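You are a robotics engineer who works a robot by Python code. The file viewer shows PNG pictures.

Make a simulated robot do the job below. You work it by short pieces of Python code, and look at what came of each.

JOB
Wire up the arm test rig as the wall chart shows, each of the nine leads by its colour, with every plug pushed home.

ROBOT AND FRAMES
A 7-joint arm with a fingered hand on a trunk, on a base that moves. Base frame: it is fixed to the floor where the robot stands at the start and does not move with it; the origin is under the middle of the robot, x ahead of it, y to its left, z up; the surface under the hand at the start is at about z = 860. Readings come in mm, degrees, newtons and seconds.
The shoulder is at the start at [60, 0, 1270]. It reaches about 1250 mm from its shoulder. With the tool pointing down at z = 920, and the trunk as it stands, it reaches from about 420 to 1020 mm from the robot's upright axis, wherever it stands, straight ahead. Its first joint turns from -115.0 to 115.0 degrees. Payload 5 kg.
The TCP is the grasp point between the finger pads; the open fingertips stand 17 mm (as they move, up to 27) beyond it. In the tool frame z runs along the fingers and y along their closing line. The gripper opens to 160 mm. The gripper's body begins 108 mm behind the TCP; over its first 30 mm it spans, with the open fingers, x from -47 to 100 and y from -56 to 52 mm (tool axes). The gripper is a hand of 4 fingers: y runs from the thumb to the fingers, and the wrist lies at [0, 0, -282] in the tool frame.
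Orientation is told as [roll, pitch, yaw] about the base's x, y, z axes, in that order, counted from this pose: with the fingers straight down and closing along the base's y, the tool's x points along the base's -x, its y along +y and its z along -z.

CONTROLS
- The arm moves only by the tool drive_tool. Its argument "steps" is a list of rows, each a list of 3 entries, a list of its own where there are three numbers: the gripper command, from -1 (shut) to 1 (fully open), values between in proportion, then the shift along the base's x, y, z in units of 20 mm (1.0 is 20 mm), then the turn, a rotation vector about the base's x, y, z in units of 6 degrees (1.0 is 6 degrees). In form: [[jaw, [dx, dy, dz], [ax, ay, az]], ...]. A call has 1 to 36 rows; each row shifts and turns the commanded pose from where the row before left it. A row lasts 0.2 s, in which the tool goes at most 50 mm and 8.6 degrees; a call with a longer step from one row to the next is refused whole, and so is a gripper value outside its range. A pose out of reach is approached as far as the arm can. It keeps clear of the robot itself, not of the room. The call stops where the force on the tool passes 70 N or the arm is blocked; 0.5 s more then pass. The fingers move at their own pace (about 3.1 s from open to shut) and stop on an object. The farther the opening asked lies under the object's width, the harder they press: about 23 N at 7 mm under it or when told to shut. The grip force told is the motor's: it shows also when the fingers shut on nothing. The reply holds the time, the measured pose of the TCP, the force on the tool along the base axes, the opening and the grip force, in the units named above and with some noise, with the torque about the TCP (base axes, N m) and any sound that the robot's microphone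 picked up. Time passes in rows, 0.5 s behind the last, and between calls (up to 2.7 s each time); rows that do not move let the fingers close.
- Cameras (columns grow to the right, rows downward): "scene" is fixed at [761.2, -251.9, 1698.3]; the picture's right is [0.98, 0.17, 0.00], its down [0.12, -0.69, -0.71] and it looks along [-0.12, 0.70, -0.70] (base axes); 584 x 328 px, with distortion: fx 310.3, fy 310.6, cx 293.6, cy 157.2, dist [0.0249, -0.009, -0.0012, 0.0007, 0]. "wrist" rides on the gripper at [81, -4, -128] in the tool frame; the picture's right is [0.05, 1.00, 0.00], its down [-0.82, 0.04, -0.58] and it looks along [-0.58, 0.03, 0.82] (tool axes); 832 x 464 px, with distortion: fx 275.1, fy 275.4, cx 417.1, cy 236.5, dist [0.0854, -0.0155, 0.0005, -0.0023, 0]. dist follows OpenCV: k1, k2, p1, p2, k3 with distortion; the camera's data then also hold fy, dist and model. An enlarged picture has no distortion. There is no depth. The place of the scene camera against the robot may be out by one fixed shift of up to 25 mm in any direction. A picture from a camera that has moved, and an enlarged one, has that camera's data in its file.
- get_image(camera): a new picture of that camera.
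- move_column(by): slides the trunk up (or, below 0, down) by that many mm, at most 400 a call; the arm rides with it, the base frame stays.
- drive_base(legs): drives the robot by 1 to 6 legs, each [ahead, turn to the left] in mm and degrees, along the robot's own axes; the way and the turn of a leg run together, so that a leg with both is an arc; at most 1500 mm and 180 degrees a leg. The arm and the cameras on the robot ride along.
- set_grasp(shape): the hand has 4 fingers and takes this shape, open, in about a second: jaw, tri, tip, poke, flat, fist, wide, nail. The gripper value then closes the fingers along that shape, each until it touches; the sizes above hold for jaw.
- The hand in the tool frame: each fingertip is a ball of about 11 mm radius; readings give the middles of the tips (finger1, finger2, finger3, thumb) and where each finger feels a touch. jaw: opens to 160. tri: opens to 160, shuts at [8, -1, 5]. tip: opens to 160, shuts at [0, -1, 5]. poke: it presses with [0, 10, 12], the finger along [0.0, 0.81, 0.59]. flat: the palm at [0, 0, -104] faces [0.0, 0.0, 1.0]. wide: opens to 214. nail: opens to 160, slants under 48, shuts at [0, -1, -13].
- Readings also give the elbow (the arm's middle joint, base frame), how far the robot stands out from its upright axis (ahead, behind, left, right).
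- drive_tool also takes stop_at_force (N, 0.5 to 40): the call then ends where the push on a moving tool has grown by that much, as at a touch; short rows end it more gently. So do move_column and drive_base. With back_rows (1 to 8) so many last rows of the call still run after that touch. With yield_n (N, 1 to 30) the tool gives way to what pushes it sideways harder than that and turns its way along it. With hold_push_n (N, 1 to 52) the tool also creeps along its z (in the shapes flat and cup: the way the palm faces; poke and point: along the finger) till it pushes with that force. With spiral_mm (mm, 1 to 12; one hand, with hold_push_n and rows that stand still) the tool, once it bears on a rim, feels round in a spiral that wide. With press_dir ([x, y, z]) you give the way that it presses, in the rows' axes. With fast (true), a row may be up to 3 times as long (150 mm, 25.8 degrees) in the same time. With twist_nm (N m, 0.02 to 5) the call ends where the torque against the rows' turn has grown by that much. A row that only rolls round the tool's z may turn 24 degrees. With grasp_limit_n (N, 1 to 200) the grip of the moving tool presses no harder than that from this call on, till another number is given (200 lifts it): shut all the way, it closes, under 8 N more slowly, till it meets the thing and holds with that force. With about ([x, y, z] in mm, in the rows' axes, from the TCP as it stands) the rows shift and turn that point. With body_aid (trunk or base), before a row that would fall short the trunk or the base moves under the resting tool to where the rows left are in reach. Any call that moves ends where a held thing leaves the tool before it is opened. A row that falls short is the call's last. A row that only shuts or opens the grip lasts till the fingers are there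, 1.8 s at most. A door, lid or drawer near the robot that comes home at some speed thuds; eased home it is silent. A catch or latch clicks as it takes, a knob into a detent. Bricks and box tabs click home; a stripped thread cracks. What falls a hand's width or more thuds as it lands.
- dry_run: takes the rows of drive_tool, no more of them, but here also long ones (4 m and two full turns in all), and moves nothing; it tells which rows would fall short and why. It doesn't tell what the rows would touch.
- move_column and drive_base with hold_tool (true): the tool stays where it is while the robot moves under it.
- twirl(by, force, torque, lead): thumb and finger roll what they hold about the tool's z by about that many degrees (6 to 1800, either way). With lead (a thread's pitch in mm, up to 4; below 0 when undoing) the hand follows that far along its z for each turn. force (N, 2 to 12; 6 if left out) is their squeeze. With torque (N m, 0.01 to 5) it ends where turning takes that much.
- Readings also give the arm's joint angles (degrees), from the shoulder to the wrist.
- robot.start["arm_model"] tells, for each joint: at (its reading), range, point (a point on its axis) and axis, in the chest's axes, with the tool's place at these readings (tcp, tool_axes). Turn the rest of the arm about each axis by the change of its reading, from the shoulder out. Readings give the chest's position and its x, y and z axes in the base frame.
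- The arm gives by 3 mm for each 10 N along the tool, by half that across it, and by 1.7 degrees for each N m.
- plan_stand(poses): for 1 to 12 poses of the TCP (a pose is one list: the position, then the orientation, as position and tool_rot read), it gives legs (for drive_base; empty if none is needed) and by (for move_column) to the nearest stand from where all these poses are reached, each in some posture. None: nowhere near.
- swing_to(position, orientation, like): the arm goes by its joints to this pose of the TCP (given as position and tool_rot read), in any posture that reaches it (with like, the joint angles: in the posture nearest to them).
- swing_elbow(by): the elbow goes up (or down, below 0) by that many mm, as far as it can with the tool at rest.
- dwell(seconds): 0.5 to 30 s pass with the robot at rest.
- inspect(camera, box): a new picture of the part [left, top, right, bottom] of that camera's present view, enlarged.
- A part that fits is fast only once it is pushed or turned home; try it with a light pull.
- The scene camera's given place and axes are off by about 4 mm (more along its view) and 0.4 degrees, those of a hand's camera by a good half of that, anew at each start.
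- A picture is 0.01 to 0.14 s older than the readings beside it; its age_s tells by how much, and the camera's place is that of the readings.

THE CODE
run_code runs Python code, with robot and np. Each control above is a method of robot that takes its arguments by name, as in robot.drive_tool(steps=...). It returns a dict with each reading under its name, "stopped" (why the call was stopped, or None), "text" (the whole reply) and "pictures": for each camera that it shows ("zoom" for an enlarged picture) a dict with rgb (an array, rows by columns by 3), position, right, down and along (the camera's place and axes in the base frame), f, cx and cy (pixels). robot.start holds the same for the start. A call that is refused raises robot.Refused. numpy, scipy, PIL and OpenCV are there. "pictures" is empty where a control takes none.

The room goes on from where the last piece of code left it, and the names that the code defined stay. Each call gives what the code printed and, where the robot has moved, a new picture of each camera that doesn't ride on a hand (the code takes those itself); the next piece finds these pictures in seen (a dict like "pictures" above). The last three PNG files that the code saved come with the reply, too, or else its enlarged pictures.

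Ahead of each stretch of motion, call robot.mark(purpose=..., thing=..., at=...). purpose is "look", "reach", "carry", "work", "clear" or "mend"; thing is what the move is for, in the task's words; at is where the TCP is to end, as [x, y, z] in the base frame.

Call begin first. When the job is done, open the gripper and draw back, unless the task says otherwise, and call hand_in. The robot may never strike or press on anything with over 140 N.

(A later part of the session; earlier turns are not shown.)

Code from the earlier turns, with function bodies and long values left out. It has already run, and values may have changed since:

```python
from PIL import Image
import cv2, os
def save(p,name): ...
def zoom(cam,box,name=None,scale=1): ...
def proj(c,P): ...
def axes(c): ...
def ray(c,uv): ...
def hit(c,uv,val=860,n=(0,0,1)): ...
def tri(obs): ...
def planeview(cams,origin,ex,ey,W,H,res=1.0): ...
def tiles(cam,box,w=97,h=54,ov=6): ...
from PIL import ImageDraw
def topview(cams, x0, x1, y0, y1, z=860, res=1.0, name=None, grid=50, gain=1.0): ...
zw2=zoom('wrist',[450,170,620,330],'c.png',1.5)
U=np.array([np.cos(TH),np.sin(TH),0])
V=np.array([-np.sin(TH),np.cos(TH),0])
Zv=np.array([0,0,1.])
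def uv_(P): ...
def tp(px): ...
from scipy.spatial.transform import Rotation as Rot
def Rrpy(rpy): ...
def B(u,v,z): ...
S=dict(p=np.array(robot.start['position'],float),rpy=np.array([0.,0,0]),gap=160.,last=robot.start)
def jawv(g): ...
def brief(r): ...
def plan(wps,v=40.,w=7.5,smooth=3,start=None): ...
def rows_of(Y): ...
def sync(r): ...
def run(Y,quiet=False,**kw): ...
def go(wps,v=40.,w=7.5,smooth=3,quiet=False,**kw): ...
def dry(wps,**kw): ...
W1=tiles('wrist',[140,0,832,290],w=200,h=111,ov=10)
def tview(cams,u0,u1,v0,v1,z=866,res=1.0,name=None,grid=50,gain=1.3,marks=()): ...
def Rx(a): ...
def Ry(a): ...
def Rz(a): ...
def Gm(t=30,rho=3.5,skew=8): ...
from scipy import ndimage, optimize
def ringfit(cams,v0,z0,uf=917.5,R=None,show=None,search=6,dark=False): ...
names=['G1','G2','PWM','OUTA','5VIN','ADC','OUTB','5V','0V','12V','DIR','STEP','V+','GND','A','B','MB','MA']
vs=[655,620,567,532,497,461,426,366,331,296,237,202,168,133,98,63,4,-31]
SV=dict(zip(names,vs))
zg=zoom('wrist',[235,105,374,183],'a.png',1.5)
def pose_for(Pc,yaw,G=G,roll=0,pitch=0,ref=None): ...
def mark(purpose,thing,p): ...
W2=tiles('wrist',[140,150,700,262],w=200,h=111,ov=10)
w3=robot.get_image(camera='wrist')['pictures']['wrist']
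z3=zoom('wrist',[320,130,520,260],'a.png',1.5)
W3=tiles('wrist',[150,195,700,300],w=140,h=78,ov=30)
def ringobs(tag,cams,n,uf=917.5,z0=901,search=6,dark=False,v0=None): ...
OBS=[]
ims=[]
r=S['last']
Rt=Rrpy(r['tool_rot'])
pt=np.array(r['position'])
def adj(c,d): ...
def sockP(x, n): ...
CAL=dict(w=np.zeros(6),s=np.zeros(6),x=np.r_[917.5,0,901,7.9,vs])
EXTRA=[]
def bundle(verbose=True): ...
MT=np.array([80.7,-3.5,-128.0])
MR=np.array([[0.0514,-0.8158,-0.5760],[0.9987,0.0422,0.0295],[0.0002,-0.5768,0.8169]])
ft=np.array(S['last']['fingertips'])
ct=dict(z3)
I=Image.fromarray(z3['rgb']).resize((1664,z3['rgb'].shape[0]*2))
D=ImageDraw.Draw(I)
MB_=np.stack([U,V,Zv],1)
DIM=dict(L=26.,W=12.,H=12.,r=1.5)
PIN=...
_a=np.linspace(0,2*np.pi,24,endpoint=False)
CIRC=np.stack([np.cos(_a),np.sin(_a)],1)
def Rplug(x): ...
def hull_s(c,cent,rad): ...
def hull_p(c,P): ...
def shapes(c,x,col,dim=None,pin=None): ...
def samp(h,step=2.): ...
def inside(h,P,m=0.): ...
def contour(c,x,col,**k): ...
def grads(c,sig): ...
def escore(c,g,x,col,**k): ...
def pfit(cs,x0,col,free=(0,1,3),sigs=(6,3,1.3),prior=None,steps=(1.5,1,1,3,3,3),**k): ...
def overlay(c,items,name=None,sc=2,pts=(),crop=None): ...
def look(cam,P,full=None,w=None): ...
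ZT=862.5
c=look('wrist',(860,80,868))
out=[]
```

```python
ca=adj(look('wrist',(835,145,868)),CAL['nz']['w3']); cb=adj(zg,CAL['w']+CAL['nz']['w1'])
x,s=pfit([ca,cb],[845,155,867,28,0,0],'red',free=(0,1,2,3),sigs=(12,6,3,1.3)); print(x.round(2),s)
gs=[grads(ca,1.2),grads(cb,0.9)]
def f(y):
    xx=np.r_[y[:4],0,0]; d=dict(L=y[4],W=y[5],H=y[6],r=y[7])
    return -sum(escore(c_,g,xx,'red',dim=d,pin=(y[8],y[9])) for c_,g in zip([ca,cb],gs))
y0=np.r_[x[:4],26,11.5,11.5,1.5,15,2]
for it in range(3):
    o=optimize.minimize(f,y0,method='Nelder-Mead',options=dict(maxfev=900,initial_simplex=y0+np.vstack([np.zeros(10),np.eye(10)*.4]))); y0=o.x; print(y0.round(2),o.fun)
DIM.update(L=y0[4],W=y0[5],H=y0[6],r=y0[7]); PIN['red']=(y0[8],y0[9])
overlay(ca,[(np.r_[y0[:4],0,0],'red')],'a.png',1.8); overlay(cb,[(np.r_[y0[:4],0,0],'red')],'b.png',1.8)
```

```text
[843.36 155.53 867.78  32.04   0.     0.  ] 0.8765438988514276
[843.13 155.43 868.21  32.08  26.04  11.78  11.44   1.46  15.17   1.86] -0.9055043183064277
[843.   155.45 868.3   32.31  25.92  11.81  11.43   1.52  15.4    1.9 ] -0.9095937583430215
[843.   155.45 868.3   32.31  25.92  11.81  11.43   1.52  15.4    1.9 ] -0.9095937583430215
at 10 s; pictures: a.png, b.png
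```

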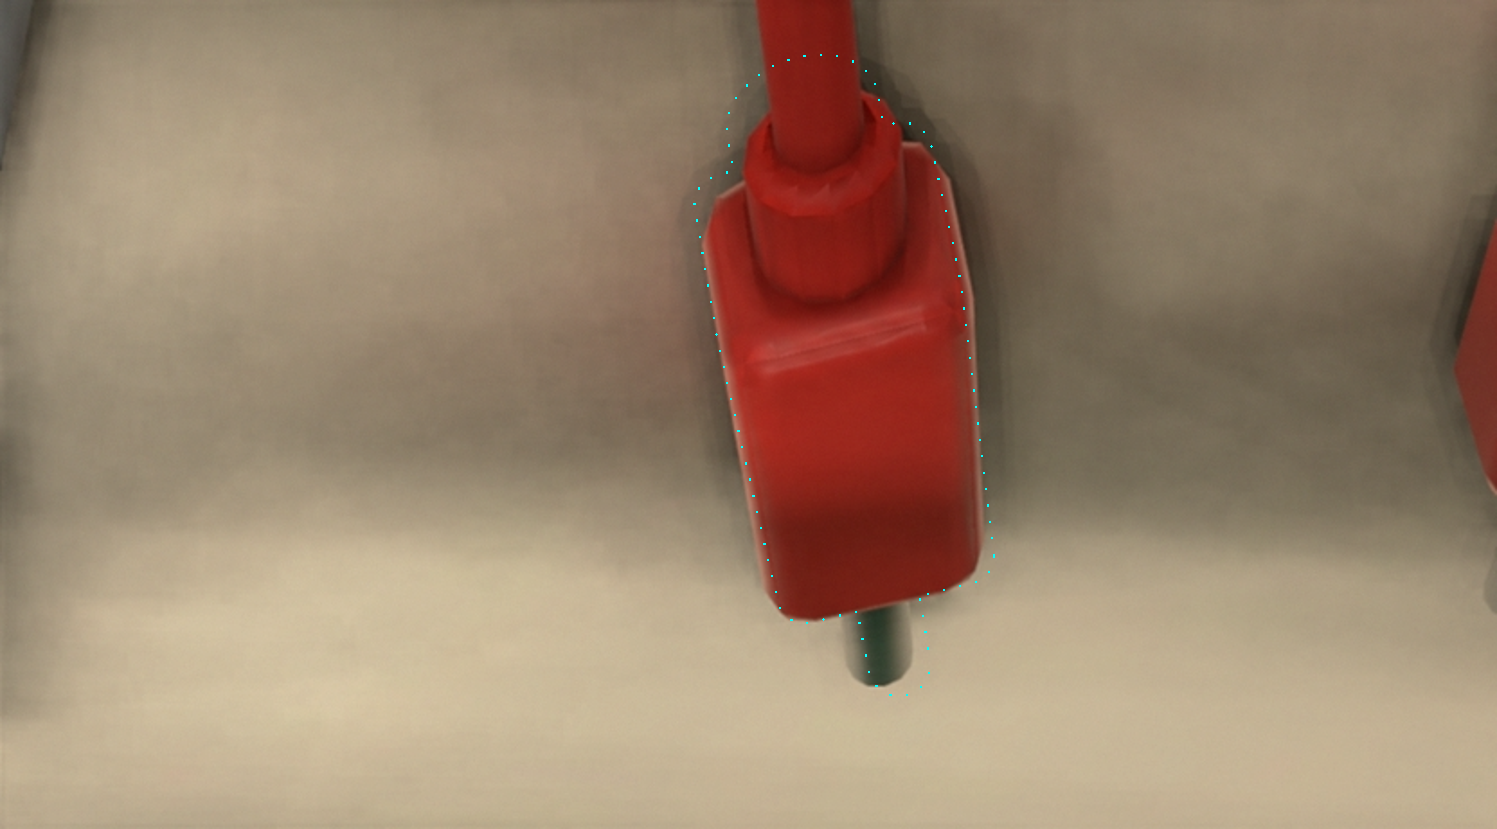

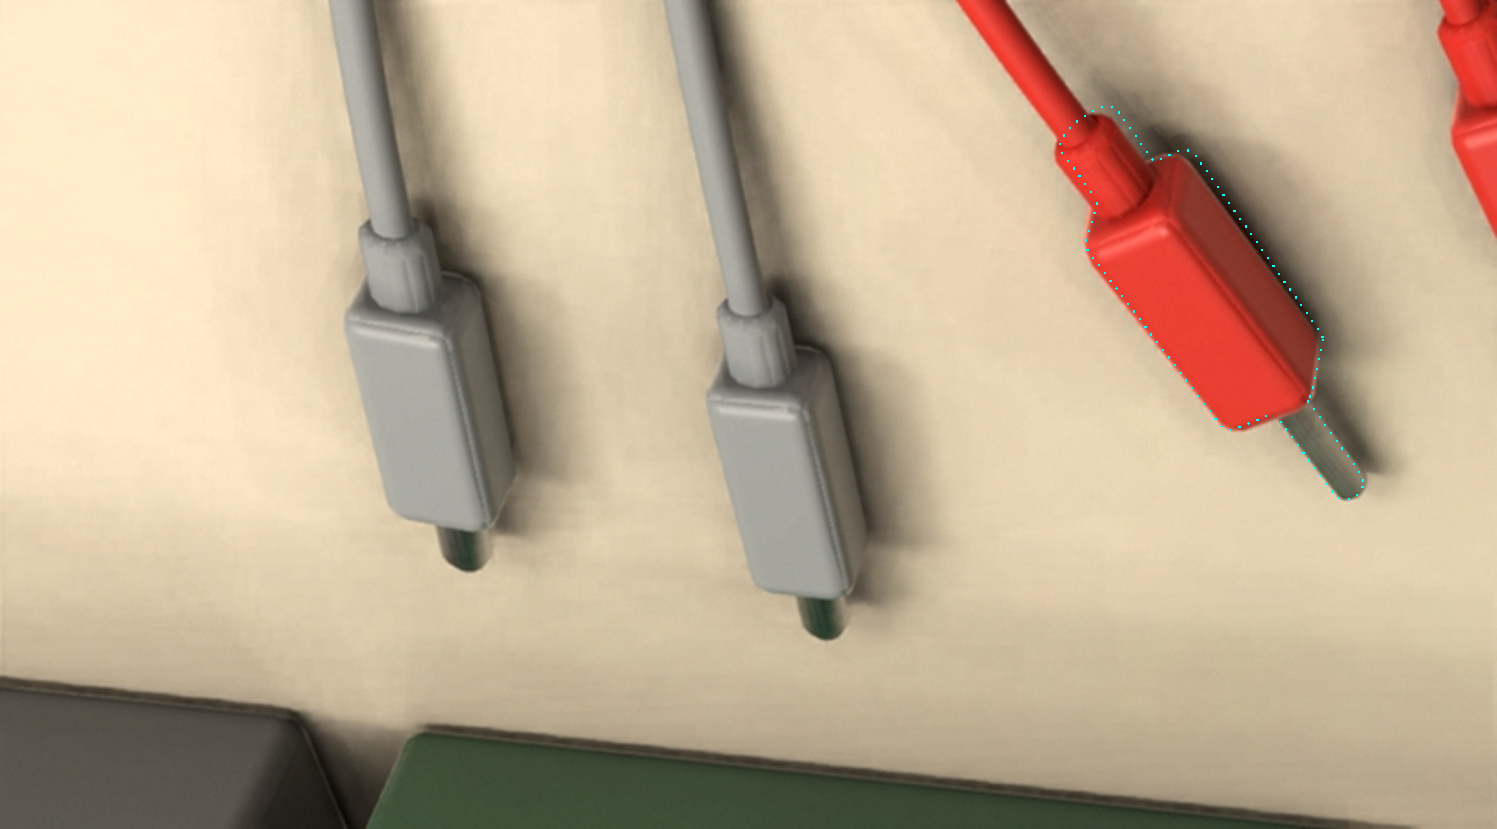

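```python
def grads(c,sig,col=None):
    im=np.log(np.asarray(c['rgb'],np.float32)+12); im=cv2.GaussianBlur(im,(0,0),sig)
    m=im.mean(2,keepdims=True); wl=GW[0]
    im=np.concatenate([wl*m,GW[1]*(im-m)],2)
    return np.gradient(im,axis=1)*sig,np.gradient(im,axis=0)*sig
GW=[0.15,1.0]
DIM.update(L=25.,W=11.3,H=11.3,r=1.5); PIN['red']=(15,2)
xa,s=pfit(ca,[843,155,867.5,29,0,0],'red',sigs=(12,6,3,1.3)); print(xa.round(2),s)
xb,s=pfit(cb,[843,155,867.5,29,0,0],'red',sigs=(12,6,3,1.3)); print(xb.round(2),s)
gs=[grads(ca,2),grads(cb,1.2)]
def f(y):
    d=dict(L=y[6],W=y[7],H=y[8],r=y[9])
    return -escore(ca,gs[0],[y[0],y[1],867.5,y[2],0,0],'red',dim=d)-escore(cb,gs[1],[y[3],y[4],867.5,y[5],0,0],'red',dim=d)
y0=np.r_[xa[[0,1,3]],xb[[0,1,3]],25,11.3,11.3,1.5]
for it in range(3):
    o=optimize.minimize(f,y0,method='Nelder-Mead',options=dict(maxfev=900,initial_simplex=y0+np.vstack([np.zeros(10),np.eye(10)*.4]))); y0=o.x; print(y0.round(2),o.fun)
DIM.update(L=y0[6],W=y0[7],H=y0[8],r=y0[9])
overlay(ca,[([y0[0],y0[1],867.5,y0[2],0,0],'red')],'a.png',1.8); overlay(cb,[([y0[3],y0[4],867.5,y0[5],0,0],'red')],'b.png',1.8)
```

```text
[844.19 155.5  867.5   29.86   0.     0.  ] 0.34800050349652467
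[843.29 155.02 867.5   34.29   0.     0.  ] 0.3857173974663492
[844.66 155.81  30.1  843.17 154.93  34.19  24.99  11.64  10.24   1.31] -0.8937455929757128
[844.68 155.86  30.18 843.22 154.97  34.24  25.09  11.66  10.27   1.38] -0.8943169544556933
[844.71 155.86  30.16 843.21 154.97  34.25  25.09  11.67  10.26   1.38] -0.8944614911650313
at 10 s; pictures: a.png, b.png
```

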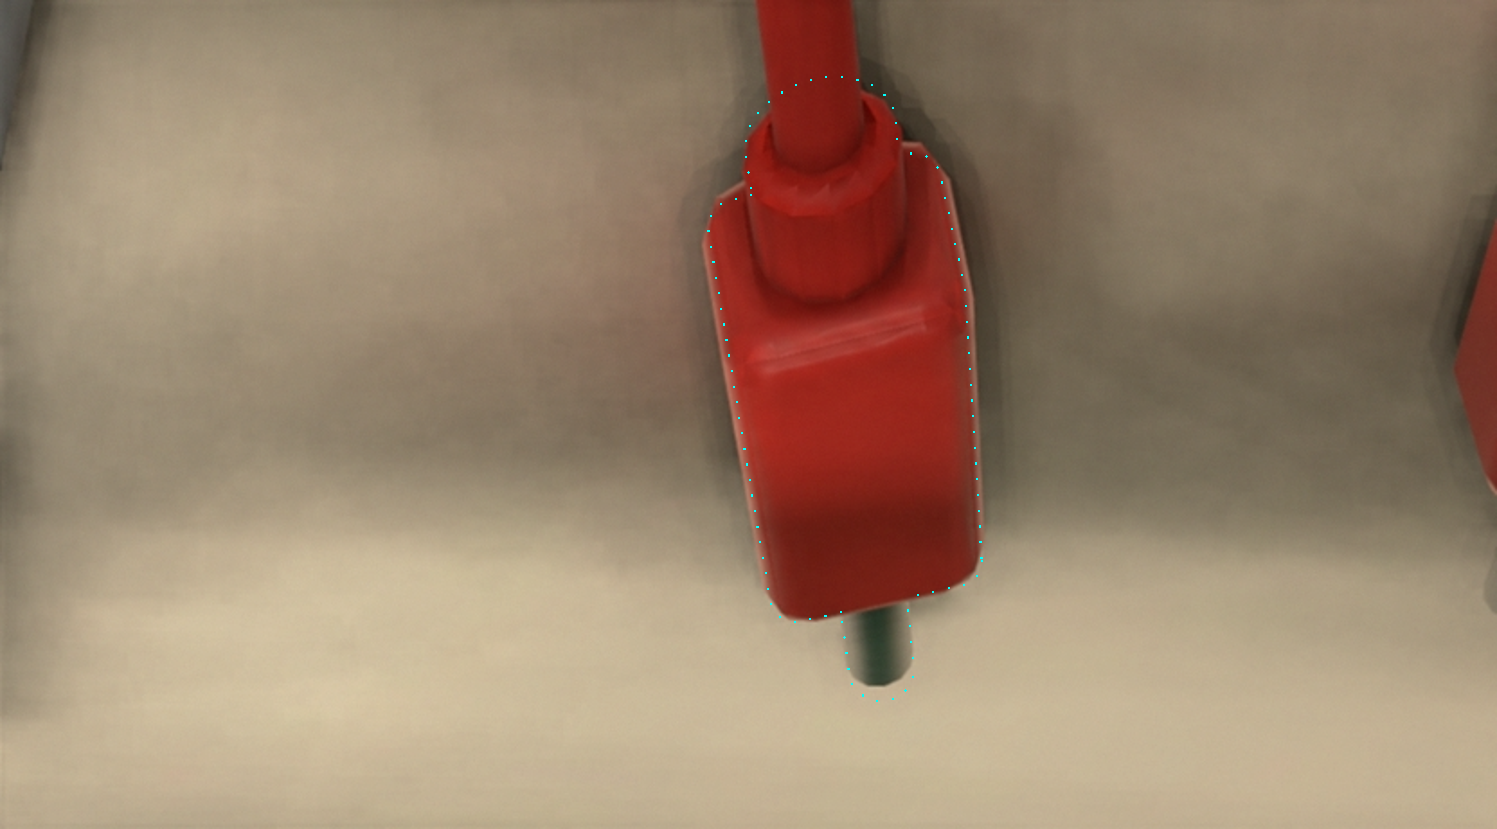

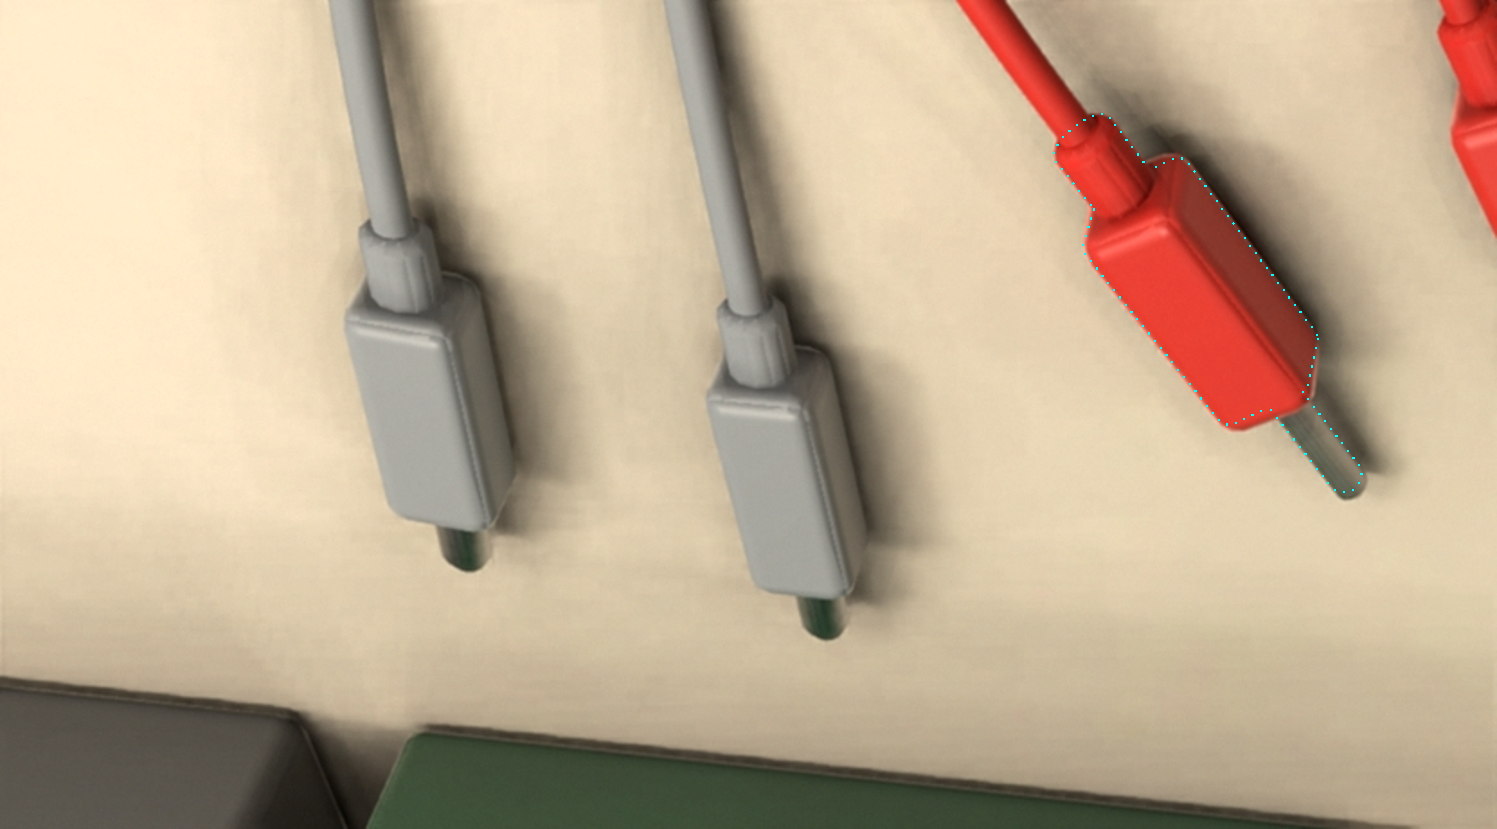

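```python
DIM.update(L=26.,W=11.8,H=11.4,r=1.5); PIN['red']=(15,2)
GW=[1.0,2.0]
PC=np.array([0.,0.,4.9]); G=Gm(27,3,7.5)
ZT=861.5
x,s=pfit(c,[871,62,ZT+5.7,-4,0,0],'grey'); print(x.round(2),s)
def grasp_pt(x,d=18.5,lat=0.):
    R=Rz(x[3]); return np.r_[(np.asarray(x[:3])+R@np.array([-d,lat,0]))[:2]]
g=grasp_pt(x,lat=-0.8)
p1,q=pose_for((g[0],g[1]+8,897),x[3]); p2,q=pose_for((g[0],g[1],889),x[3])
mark('reach','grey lead, first plug',pose_for((g[0],g[1],ZT+13),x[3])[0])
r=go([(p1,q,17),(p2,q,17)],v=16,smooth=2)
def campose(c):
    r_,d_,a_=axes(c); M=np.stack([r_,d_,a_],1); Uu,_,Vt=np.linalg.svd(MR); Rt=M@(Uu@Vt).T
    return np.asarray(c['position'])-Rt@MT,Rt
c=look('wrist',(862,72,868))
x2,s=pfit(c,x,'grey'); print(x2.round(2),s)
pt,Rt=campose(c['raw']); print('pinch by camera',uv_(pt+Rt@PC).round(2),'by reading',uv_(np.array(r['position'])+Rrpy(r['tool_rot'])@PC).round(2),'cmd',uv_(S['p']+Rrpy(S['rpy'])@PC).round(2), 'want',grasp_pt(x2,lat=-.8).round(2))
overlay(c,[(x2,'grey')],'a.png',1.5)
```

```text
[871.63  62.03 867.2   -4.61   0.     0.  ] 0.3605986983673272
stopped: None | uvz [849.5  61.9 893.7] | time=11.5 position=[803.1, 283.9, 893.7] tool_rot=[3.7, -30.2, 17.0] contact_force=[0.2, 0.7, -0.7] wrist_torque=[0.0, -0.01, 0.0] finger_gap=16.6 grip_force=0.0 fingertips=[[30.2, 125.5, -14.6], [0.4, 18.8, 6.2], [-30.0, 124.9, -15.4], [-0.4, -20.1, 4.0]] joint angles=[-7.6, 33.4, 16.5, 103.8, -25.6, 14.7, -65.8]
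   > joints allow a turn about the tool's z of: [130.0, -140.0]
   err [-1.  -0.7  0.5] rows 4
[872.43  62.63 867.2   -4.45   0.     0.  ] 0.3369805351828019
pinch by camera [853.5   62.9  889.89] by reading [852.    62.31 889.47] cmd [853.12  62.72 889.  ] want [853.93  63.27]
at 11 s; pictures: scene, a.png
```

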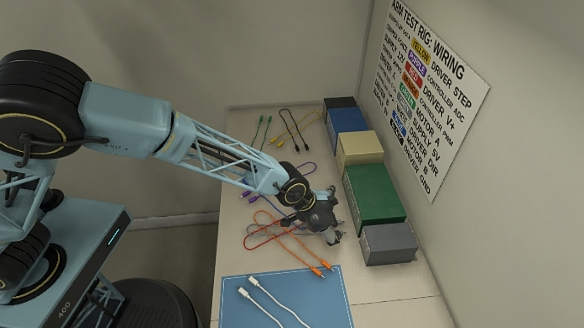

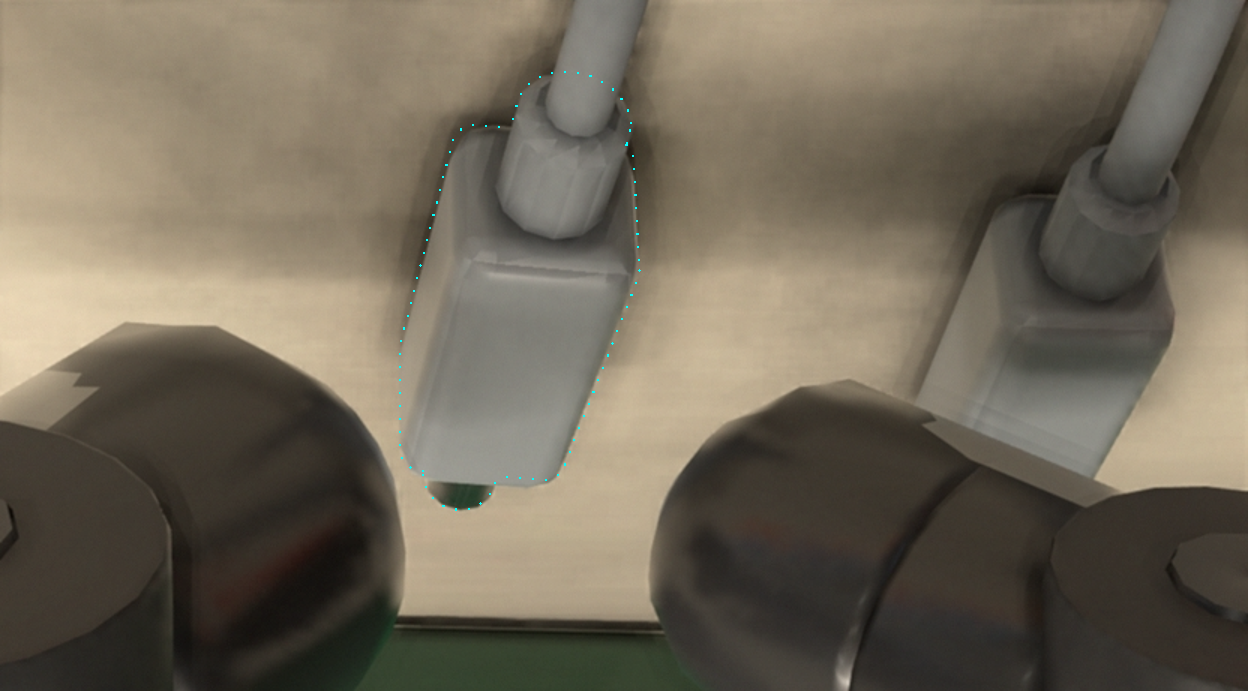

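```python
def shift(d_uvz,n=1,gap=None,**kw):
    d=B(*d_uvz); g0=S['gap']; g=g0 if gap is None else gap
    Y=np.array([np.r_[S['p']+d*k/n,S['rpy'],g if k else g0] for k in range(n+1)])
    return run(Y,**kw)
def pinch(r=None,c=None):
    if c is not None:
        pt,Rt=campose(c.get('raw',c)); return uv_(pt+Rt@PC)
    r=r or S['last']; return uv_(np.array(r['position'])+Rrpy(r['tool_rot'])@PC)
r=shift((0.4,0.0,-20),n=7,stop_at_force=2.5)
print(r['text'][:600])
c=look('wrist',(858,68,870))
x2,s=pfit(c,x2,'grey'); print(x2.round(2),s, pinch(c=c).round(2),pinch().round(2))
overlay(c,[(x2,'grey')],'a.png',1.5)
cs=look('scene',(860,70,870)); save(cs,'b.png')
```

```text
stopped: stopped in row 6: the force on the tool changed by as much as was asked; the commanded pose now lies on the row's line, as far along as the tool got | uvz [849.9  61.9 882.1] | time=13.1 position=[803.4, 284.0, 882.1] tool_rot=[3.6, -30.2, 17.0] contact_force=[-0.9, 0.2, 0.5] wrist_torque=[-0.05, 0.01, -0.01] finger_gap=18.2 grip_force=0.0 fingertips=[[30.2, 125.5, -14.6], [0.4, 18.8, 6.2], [-30.0, 124.9, -15.4], [0.5, -21.2, 3.8]] joint angles=[-8.6, 34.2, 15.2, 104.1, -26.2, 13.4, -65.1]
   > touch: [-, -, -, [7.8, -23.3, 19.4]]
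   > joints allow a turn about the tool's z of: [130.0, -140.0]
   > stopped in row 6: the force on the tool changed by as much as was asked; the commanded pose now lies on the row's line, as far along as the tool got
   err [0. 0. 0.] rows 7
time: 13.1
position: [803.4, 284.0, 882.1]
tool_rot: [3.6, -30.2, 17.0]
contact_force: [-0.9, 0.2, 0.5]
wrist_torque: [-0.05, 0.01, -0.01]
finger_gap: 18.2
grip_force: 0.0
shape: tip
fingertips: [[30.2, 125.5, -14.6], [0.4, 18.8, 6.2], [-30.0, 124.9, -15.4], [0.5, -21.2, 3.8]]
touch: [-, -, -, [7.8, -23.3, 19.4]]
joint angles: [-8.6, 34.2, 15.2, 104.1, -26.2, 13.4, -65.1]
elbow: [371.3, 57.2, 1430.7]
joints allow a turn about the tool's z of: [130.0, -140.0]
trunk travel left (down, up): [-397.0, 593.0]
robot x, y, heading: [1.3, 0.2, -0.1]
stands out: [833.0, 310.0, 424.0, 350.0]
chest positi
[873.88  63.   867.2   -4.38   0.     0.  ] 0.34877431633559314 [853.27  63.69 877.59] [852.32  62.32 877.87]
at 13 s; pictures: scene, a.png, b.png
```

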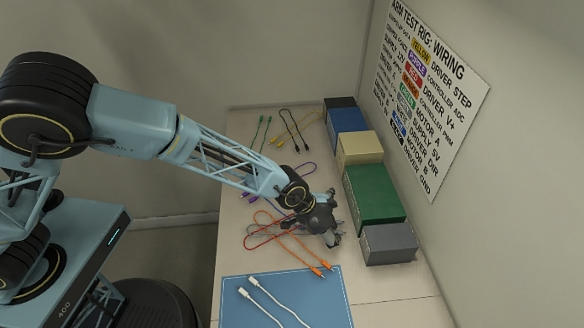

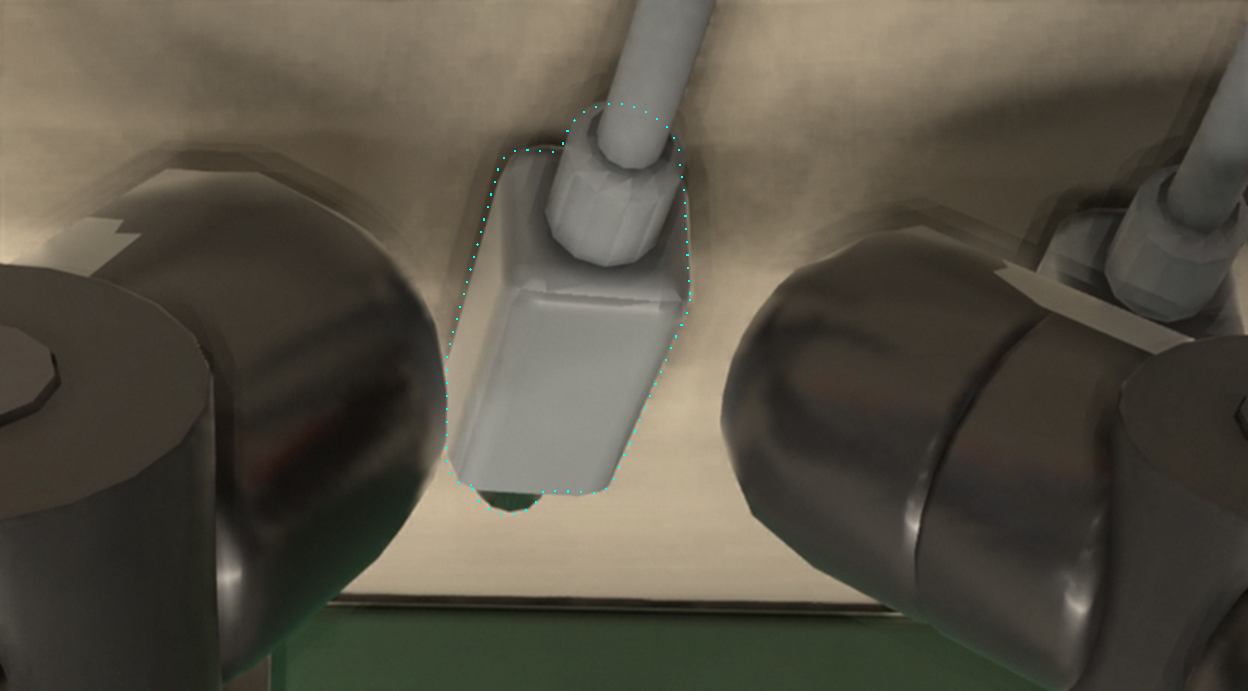

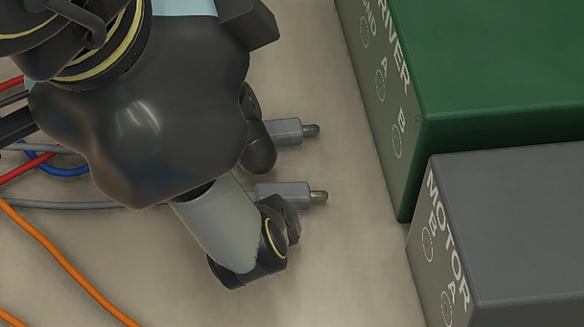

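```python
ZT=860.3
Z3=[0,0,0]
r=robot.drive_tool(steps=[[jawv(17),Z3,Z3],[-1,Z3,Z3],[-1,Z3,Z3],[-1,Z3,Z3]],hold_push_n=3,press_dir=[0,0,-1])
S['last']=r; S['gap']=0.; sync(r); brief(r)
c=look('wrist',(858,64,870))
x3,s=pfit(c,np.r_[x2[:2]+[1,0],ZT+5.7,x2[3:]],'grey'); print(x3.round(2),s, pinch(c=c).round(2),pinch().round(2))
overlay(c,[(x3,'grey')],'a.png',1.5)
cs=look('scene',(860,70,870)); Image.fromarray(cs['rgb']).resize((1168,654),Image.BICUBIC).save('b.png')
```

```text
stopped: None | uvz [849.9  63.  881.6] | time=15.2 position=[803.2, 285.0, 881.6] tool_rot=[4.0, -30.0, 16.9] contact_force=[-1.3, 1.2, 3.1] wrist_torque=[0.11, 0.08, -0.01] finger_gap=7.9 grip_force=5.3 fingertips=[[29.5, 117.8, -10.2], [-0.1, 12.6, 5.7], [-30.3, 115.0, -7.6], [0.1, -16.7, 4.5]] joint angles=[-8.0, 34.3, 15.9, 104.2, -26.0, 13.4, -65.4]
   > mean force: [-0.02, -0.2, 2.26]
   > touch: [[34.2, 118.1, -1.8], [2.6, 4.7, 9.2], -, [3.1, -9.0, 9.5]]
   > joints allow a turn about the tool's z of: [130.0, -140.0]
[876.36  65.94 866.     1.89   0.     0.  ] 0.20381679638093161 [851.87  62.67 877.39] [852.37  63.37 877.37]
at 15 s; pictures: scene, a.png, b.png
```

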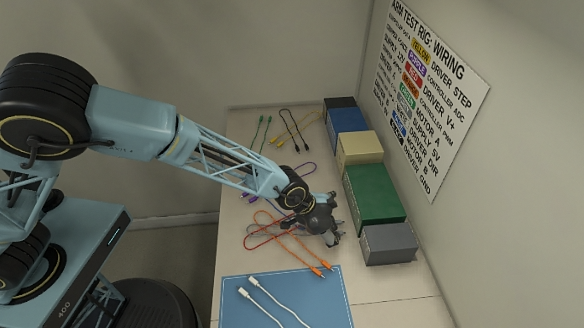

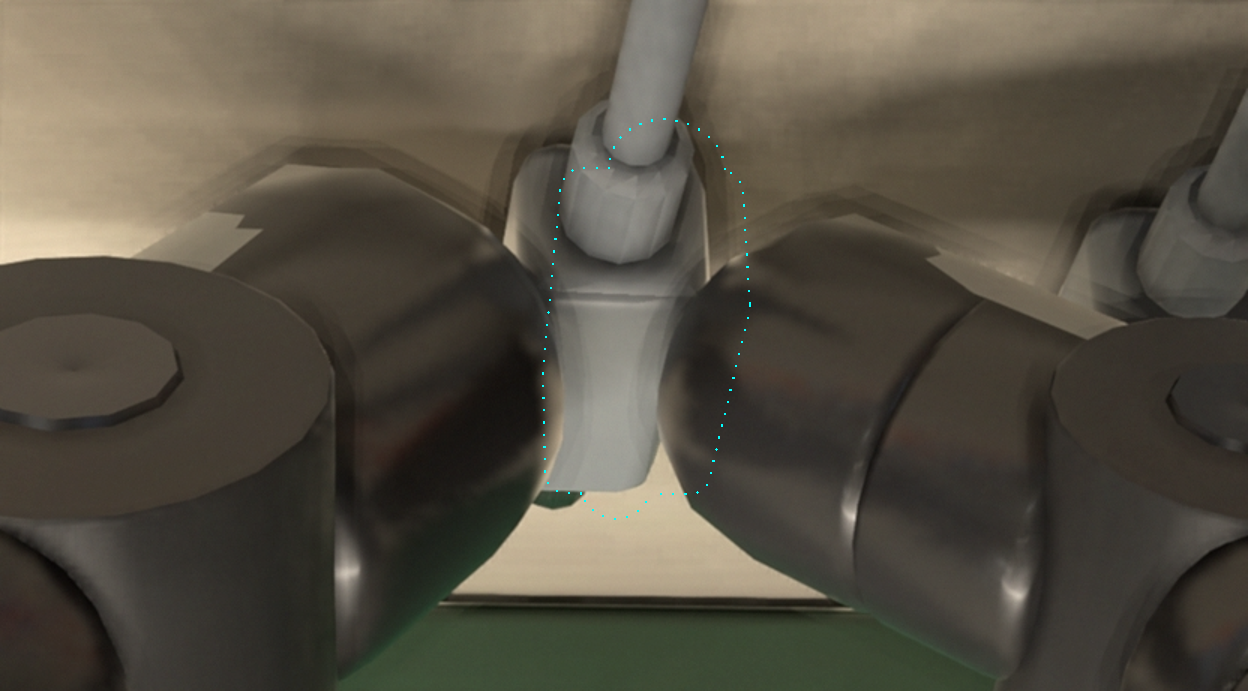

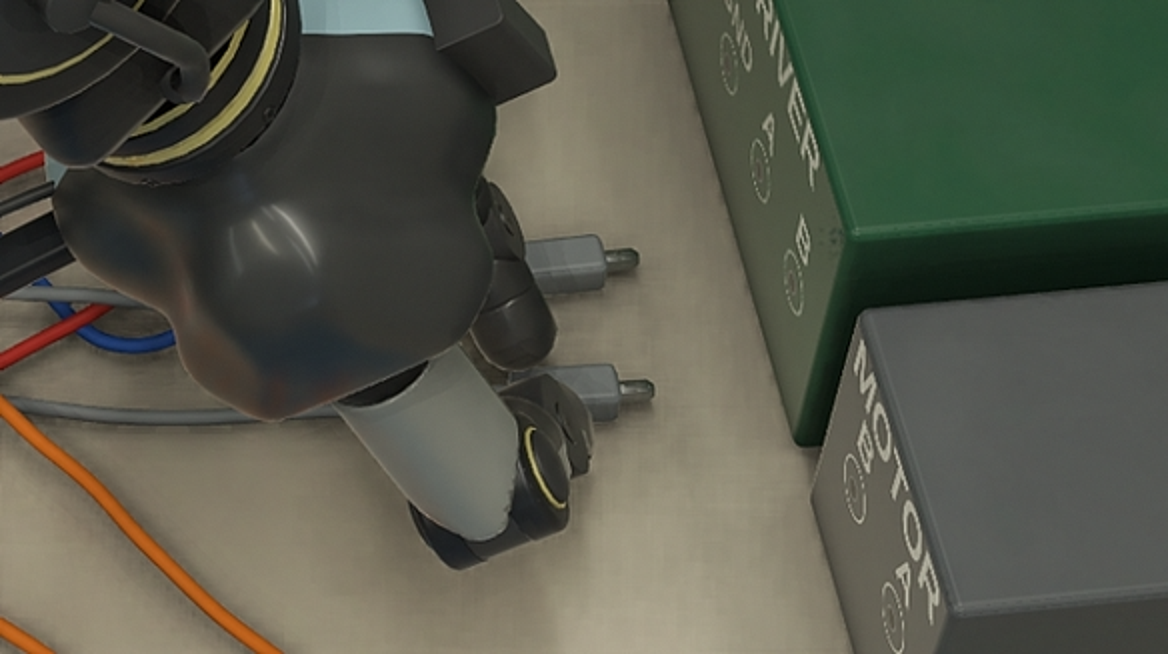

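```python
mark('carry','grey lead, first plug',pose_for((870,363,908),0)[0])
r=shift((0,0,16),n=3,gap=0)
c=look('wrist',pinch()+[6,0,-8]); Image.fromarray(c['rgb']).resize((1248,691),Image.BICUBIC).save('a.png')
cs=look('scene',pinch()); Image.fromarray(cs['rgb']).resize((1168,654),Image.BICUBIC).save('b.png')
```

```text
stopped: stopped in row 3: the held thing left the tool; the commanded pose is now the measured one | uvz [850.3  60.7 889.5] | time=16.4 position=[804.2, 282.9, 889.5] tool_rot=[4.0, -30.0, 16.9] contact_force=[0.5, -0.6, 0.1] wrist_torque=[-0.01, -0.01, 0.01] finger_gap=0.0 grip_force=12.4 fingertips=[[30.0, 124.0, -14.1], [0.3, 8.0, 6.8], [-30.2, 125.0, -15.3], [-0.9, -12.0, 5.0]] joint angles=[-7.2, 33.8, 16.8, 103.8, -25.7, 14.4, -65.9]
   > joints allow a turn about the tool's z of: [130.0, -140.0]
   > stopped in row 3: the held thing left the tool; the commanded pose is now the measured one
   err [0. 0. 0.] rows 3
at 16 s; pictures: scene, a.png, b.png
```

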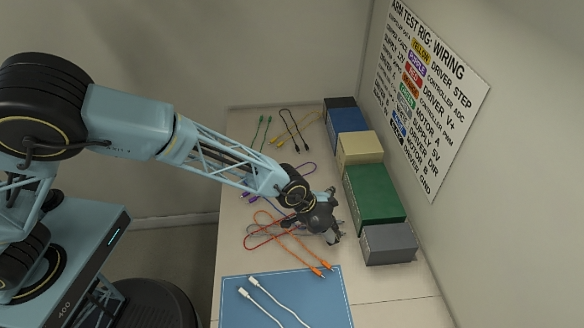

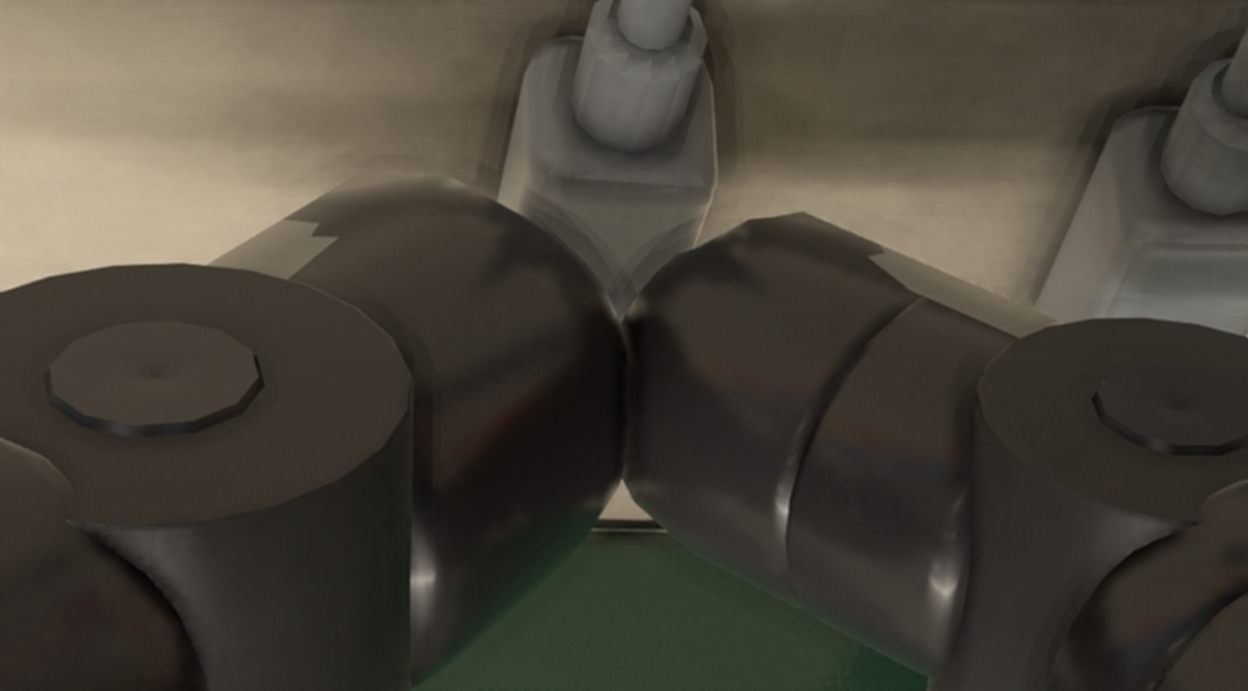

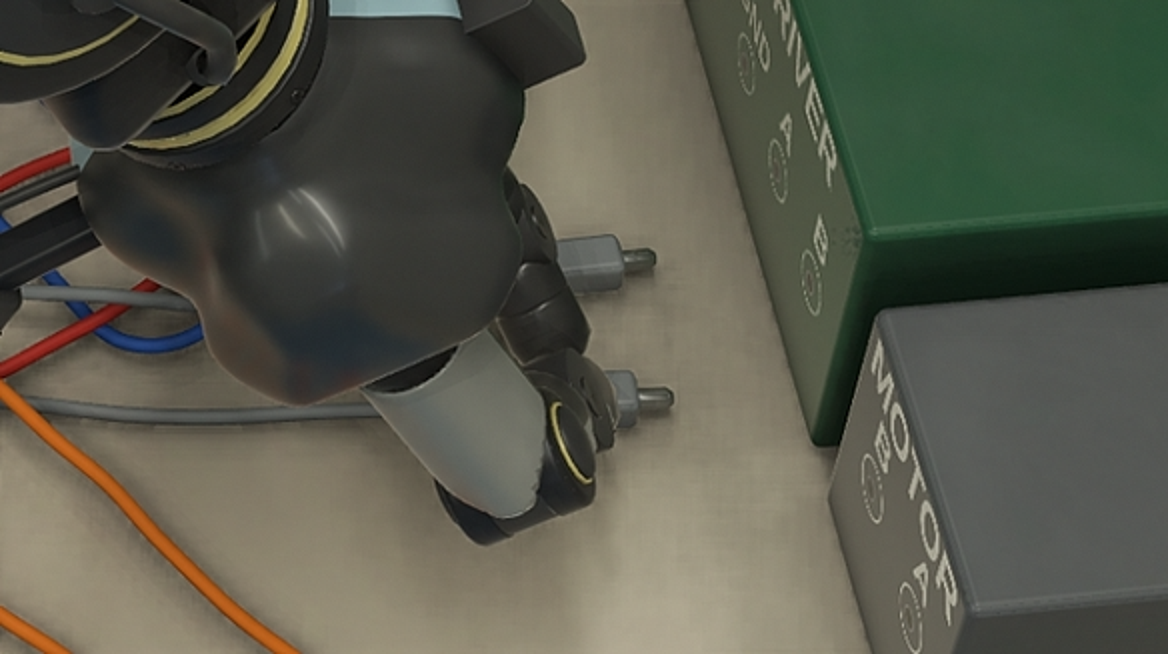

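```python
mark('mend','grey lead, first plug',S['p']+B(0,0,26))
r=shift((0,0,26),n=2,gap=10,quiet=True)
r=robot.set_grasp(shape='nail'); S['gap']=160; brief(r)
r=robot.drive_tool(steps=[[jawv(22),Z3,Z3]]*3); S['gap']=22; S['last']=r; brief(r)
w=robot.get_image(camera='wrist')['pictures']['wrist']; save(w,'w.png')
z=zoom('wrist',[270,110,570,300],'a.png',1.6)
cs=look('scene',pinch()); Image.fromarray(cs['rgb']).resize((1168,654),Image.BICUBIC).save('b.png')
```

```text
stopped: None | uvz [849.8  62.3 915.6] | time=18.2 position=[803.3, 284.3, 915.6] tool_rot=[4.0, -30.0, 16.9] contact_force=[-0.8, 0.4, 0.2] wrist_torque=[0.0, 0.01, 0.0] finger_gap=159.4 grip_force=0.0 fingertips=[[29.5, 125.0, -14.8], [-0.2, 87.5, 6.8], [-30.1, 125.1, -14.9], [0.4, -88.2, 6.0]] joint angles=[-5.4, 32.1, 19.1, 103.2, -24.8, 17.1, -67.1]
stopped: None | uvz [849.8  62.3 915.6] | time=21.8 position=[803.3, 284.3, 915.6] tool_rot=[4.0, -30.0, 16.9] contact_force=[-0.4, -0.3, 0.6] wrist_torque=[-0.02, -0.01, -0.01] finger_gap=21.5 grip_force=0.1 fingertips=[[30.2, 123.5, -13.2], [0.1, 21.1, -12.1], [-30.1, 125.1, -14.9], [-0.3, -24.7, -14.4]] joint angles=[-5.4, 32.1, 19.1, 103.2, -24.8, 17.1, -67.1]
   > mean force: [-0.13, -0.17, 0.02]
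   > joints allow a turn about the tool's z of: [130.0, -140.0]
at 22 s; pictures: scene, w.png, a.png, b.png
```

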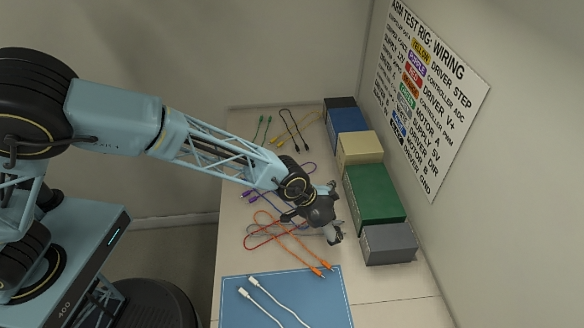

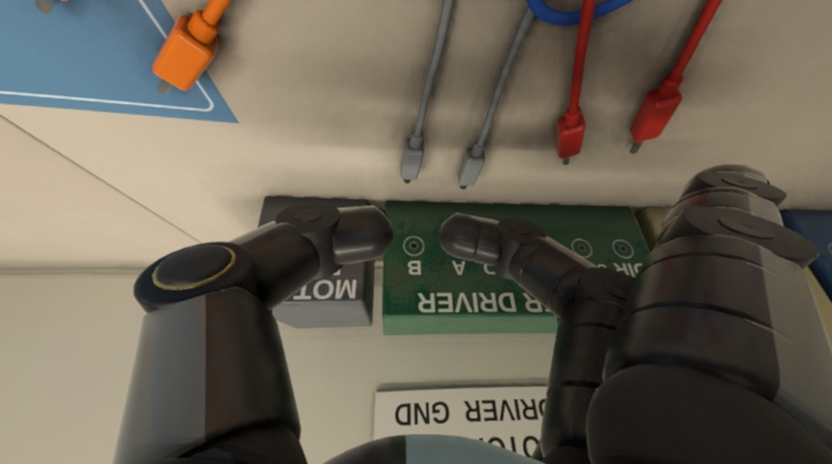

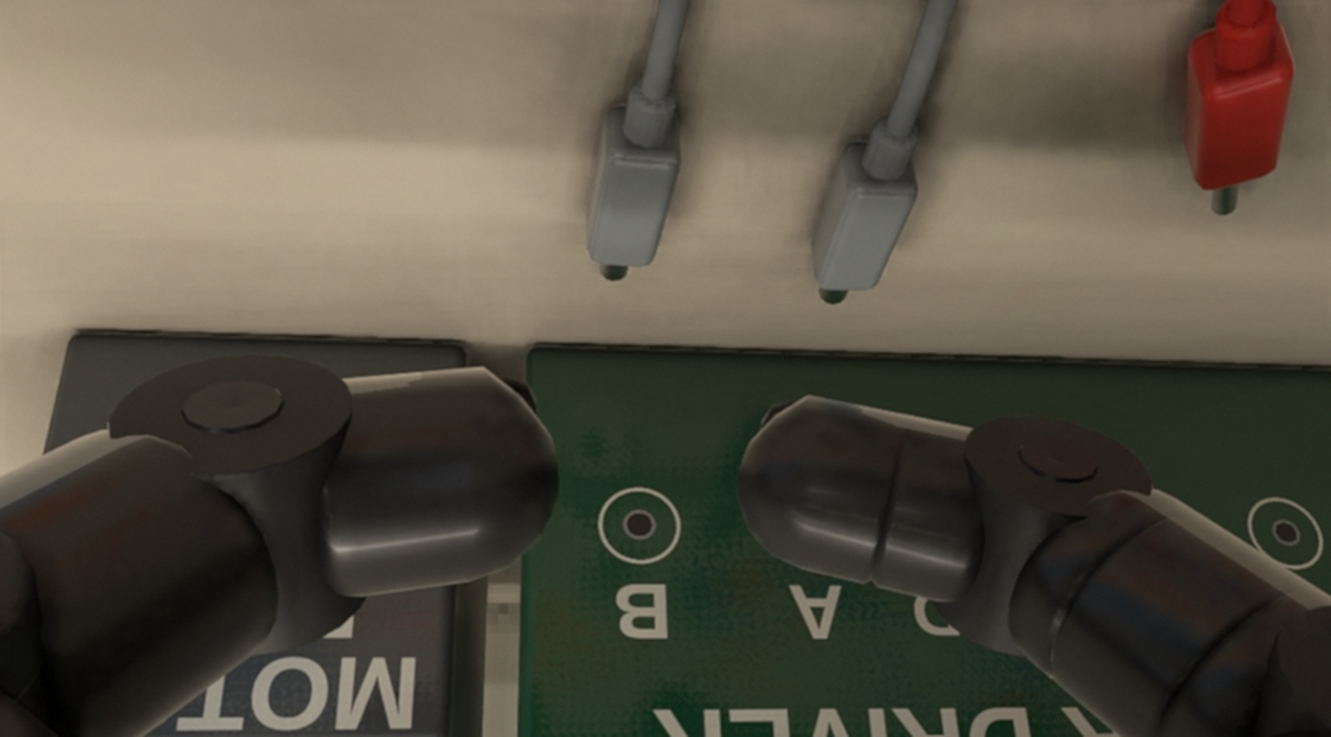

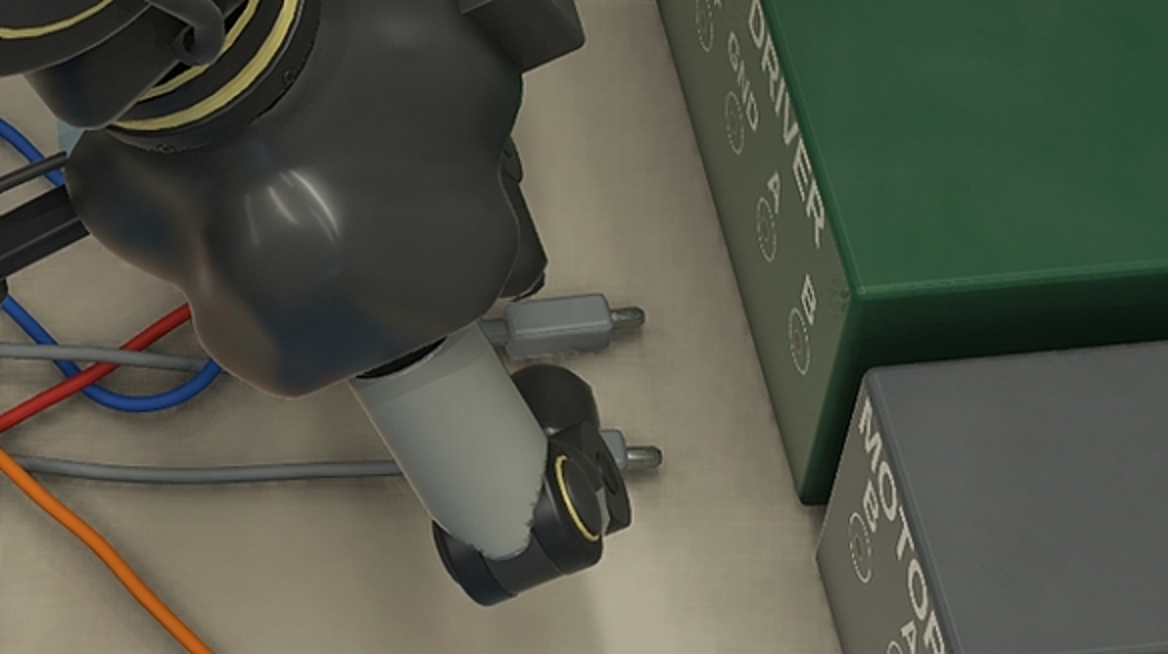

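```python
wn=w; zn=z
ctn=dict(zn); ctn['position']=MT; ctn['right'],ctn['down'],ctn['along']=MR.T
cwn=dict(wn); cwn['position']=MT; cwn['right'],cwn['down'],cwn['along']=MR.T
for n,cc,px,xx in [('thumb DIP',ctn,np.array([232,405])/1.6,14),('thumb PIP',cwn,(193,266),16),('fing DIP',ctn,np.array([1057,460])/1.6,12),('fing PIP',cwn,(610,287),13),('thumb nail',ctn,np.array([530,390])/1.6,7),('fing nail',ctn,np.array([772,408])/1.6,6)]:
    print(n,hit(cc,px,xx,(1,0,0)).round(1))
c=look('wrist',(860,70,868))
x,s=pfit(c,np.r_[874,63,866,-4,0,0],'grey'); print(x.round(2),s, pinch(c=c)); overlay(c,[(x,'grey')],'b.png',1.2)
G=Gm(0,0,0)
g=grasp_pt(x,d=18,lat=-0.6)
p2,q=pose_for((g[0],g[1],893),x[3])
mark('mend','grey lead, first plug',pose_for((g[0],g[1],875.5),x[3])[0])
r=robot.set_grasp(shape='tip'); S['gap']=160
p1,_=pose_for((g[0],g[1],912),x[3])
r=go([(p1,q,40),(p2,q,17)],v=16,smooth=2)
c=look('wrist',(860,68,868))
x2,s=pfit(c,x,'grey'); print(x2.round(2),s,'pinch cam',pinch(c=c).round(2),'read',pinch().round(2),'want',grasp_pt(x2,18,-.6).round(2))
overlay(c,[(x2,'grey')],'a.png',1.5)
```

```text
thumb DIP [ 14.  -48.9 -20.2]
thumb PIP [ 16.  -72.  -57.8]
fing DIP [ 12.   48.1 -21.1]
fing PIP [ 13.   67.1 -57.4]
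thumb nail [  7.  -16.2  -1.7]
fing nail [ 6.  16.5 -1.9]
[872.98  60.49 866.    -3.33   0.     0.  ] 0.3506809898680077 [852.6005399   62.03689107 912.14128365]
stopped: None | uvz [852.6  58.6 897.3] | time=26.4 position=[806.9, 281.5, 897.3] tool_rot=[3.9, -30.5, 18.0] contact_force=[-0.3, -0.4, -0.6] wrist_torque=[0.0, -0.02, 0.02] finger_gap=17.8 grip_force=0.1 fingertips=[[30.3, 118.8, -10.1], [-0.6, 18.0, 6.1], [-29.8, 124.0, -14.4], [0.3, -22.1, 3.8]] joint angles=[-5.7, 33.6, 18.3, 103.7, -25.8, 14.6, -67.3]
   > joints allow a turn about the tool's z of: [140.0, -140.0]
   err [ 0.6 -1.8  0.1] rows 15
[872.92  58.74 866.    -3.53   0.     0.  ] 0.3503715096306757 pinch cam [854.72  58.86 892.14] read [855.04  59.05 893.09] want [854.92  59.25]
at 26 s; pictures: scene, b.png, a.png
```

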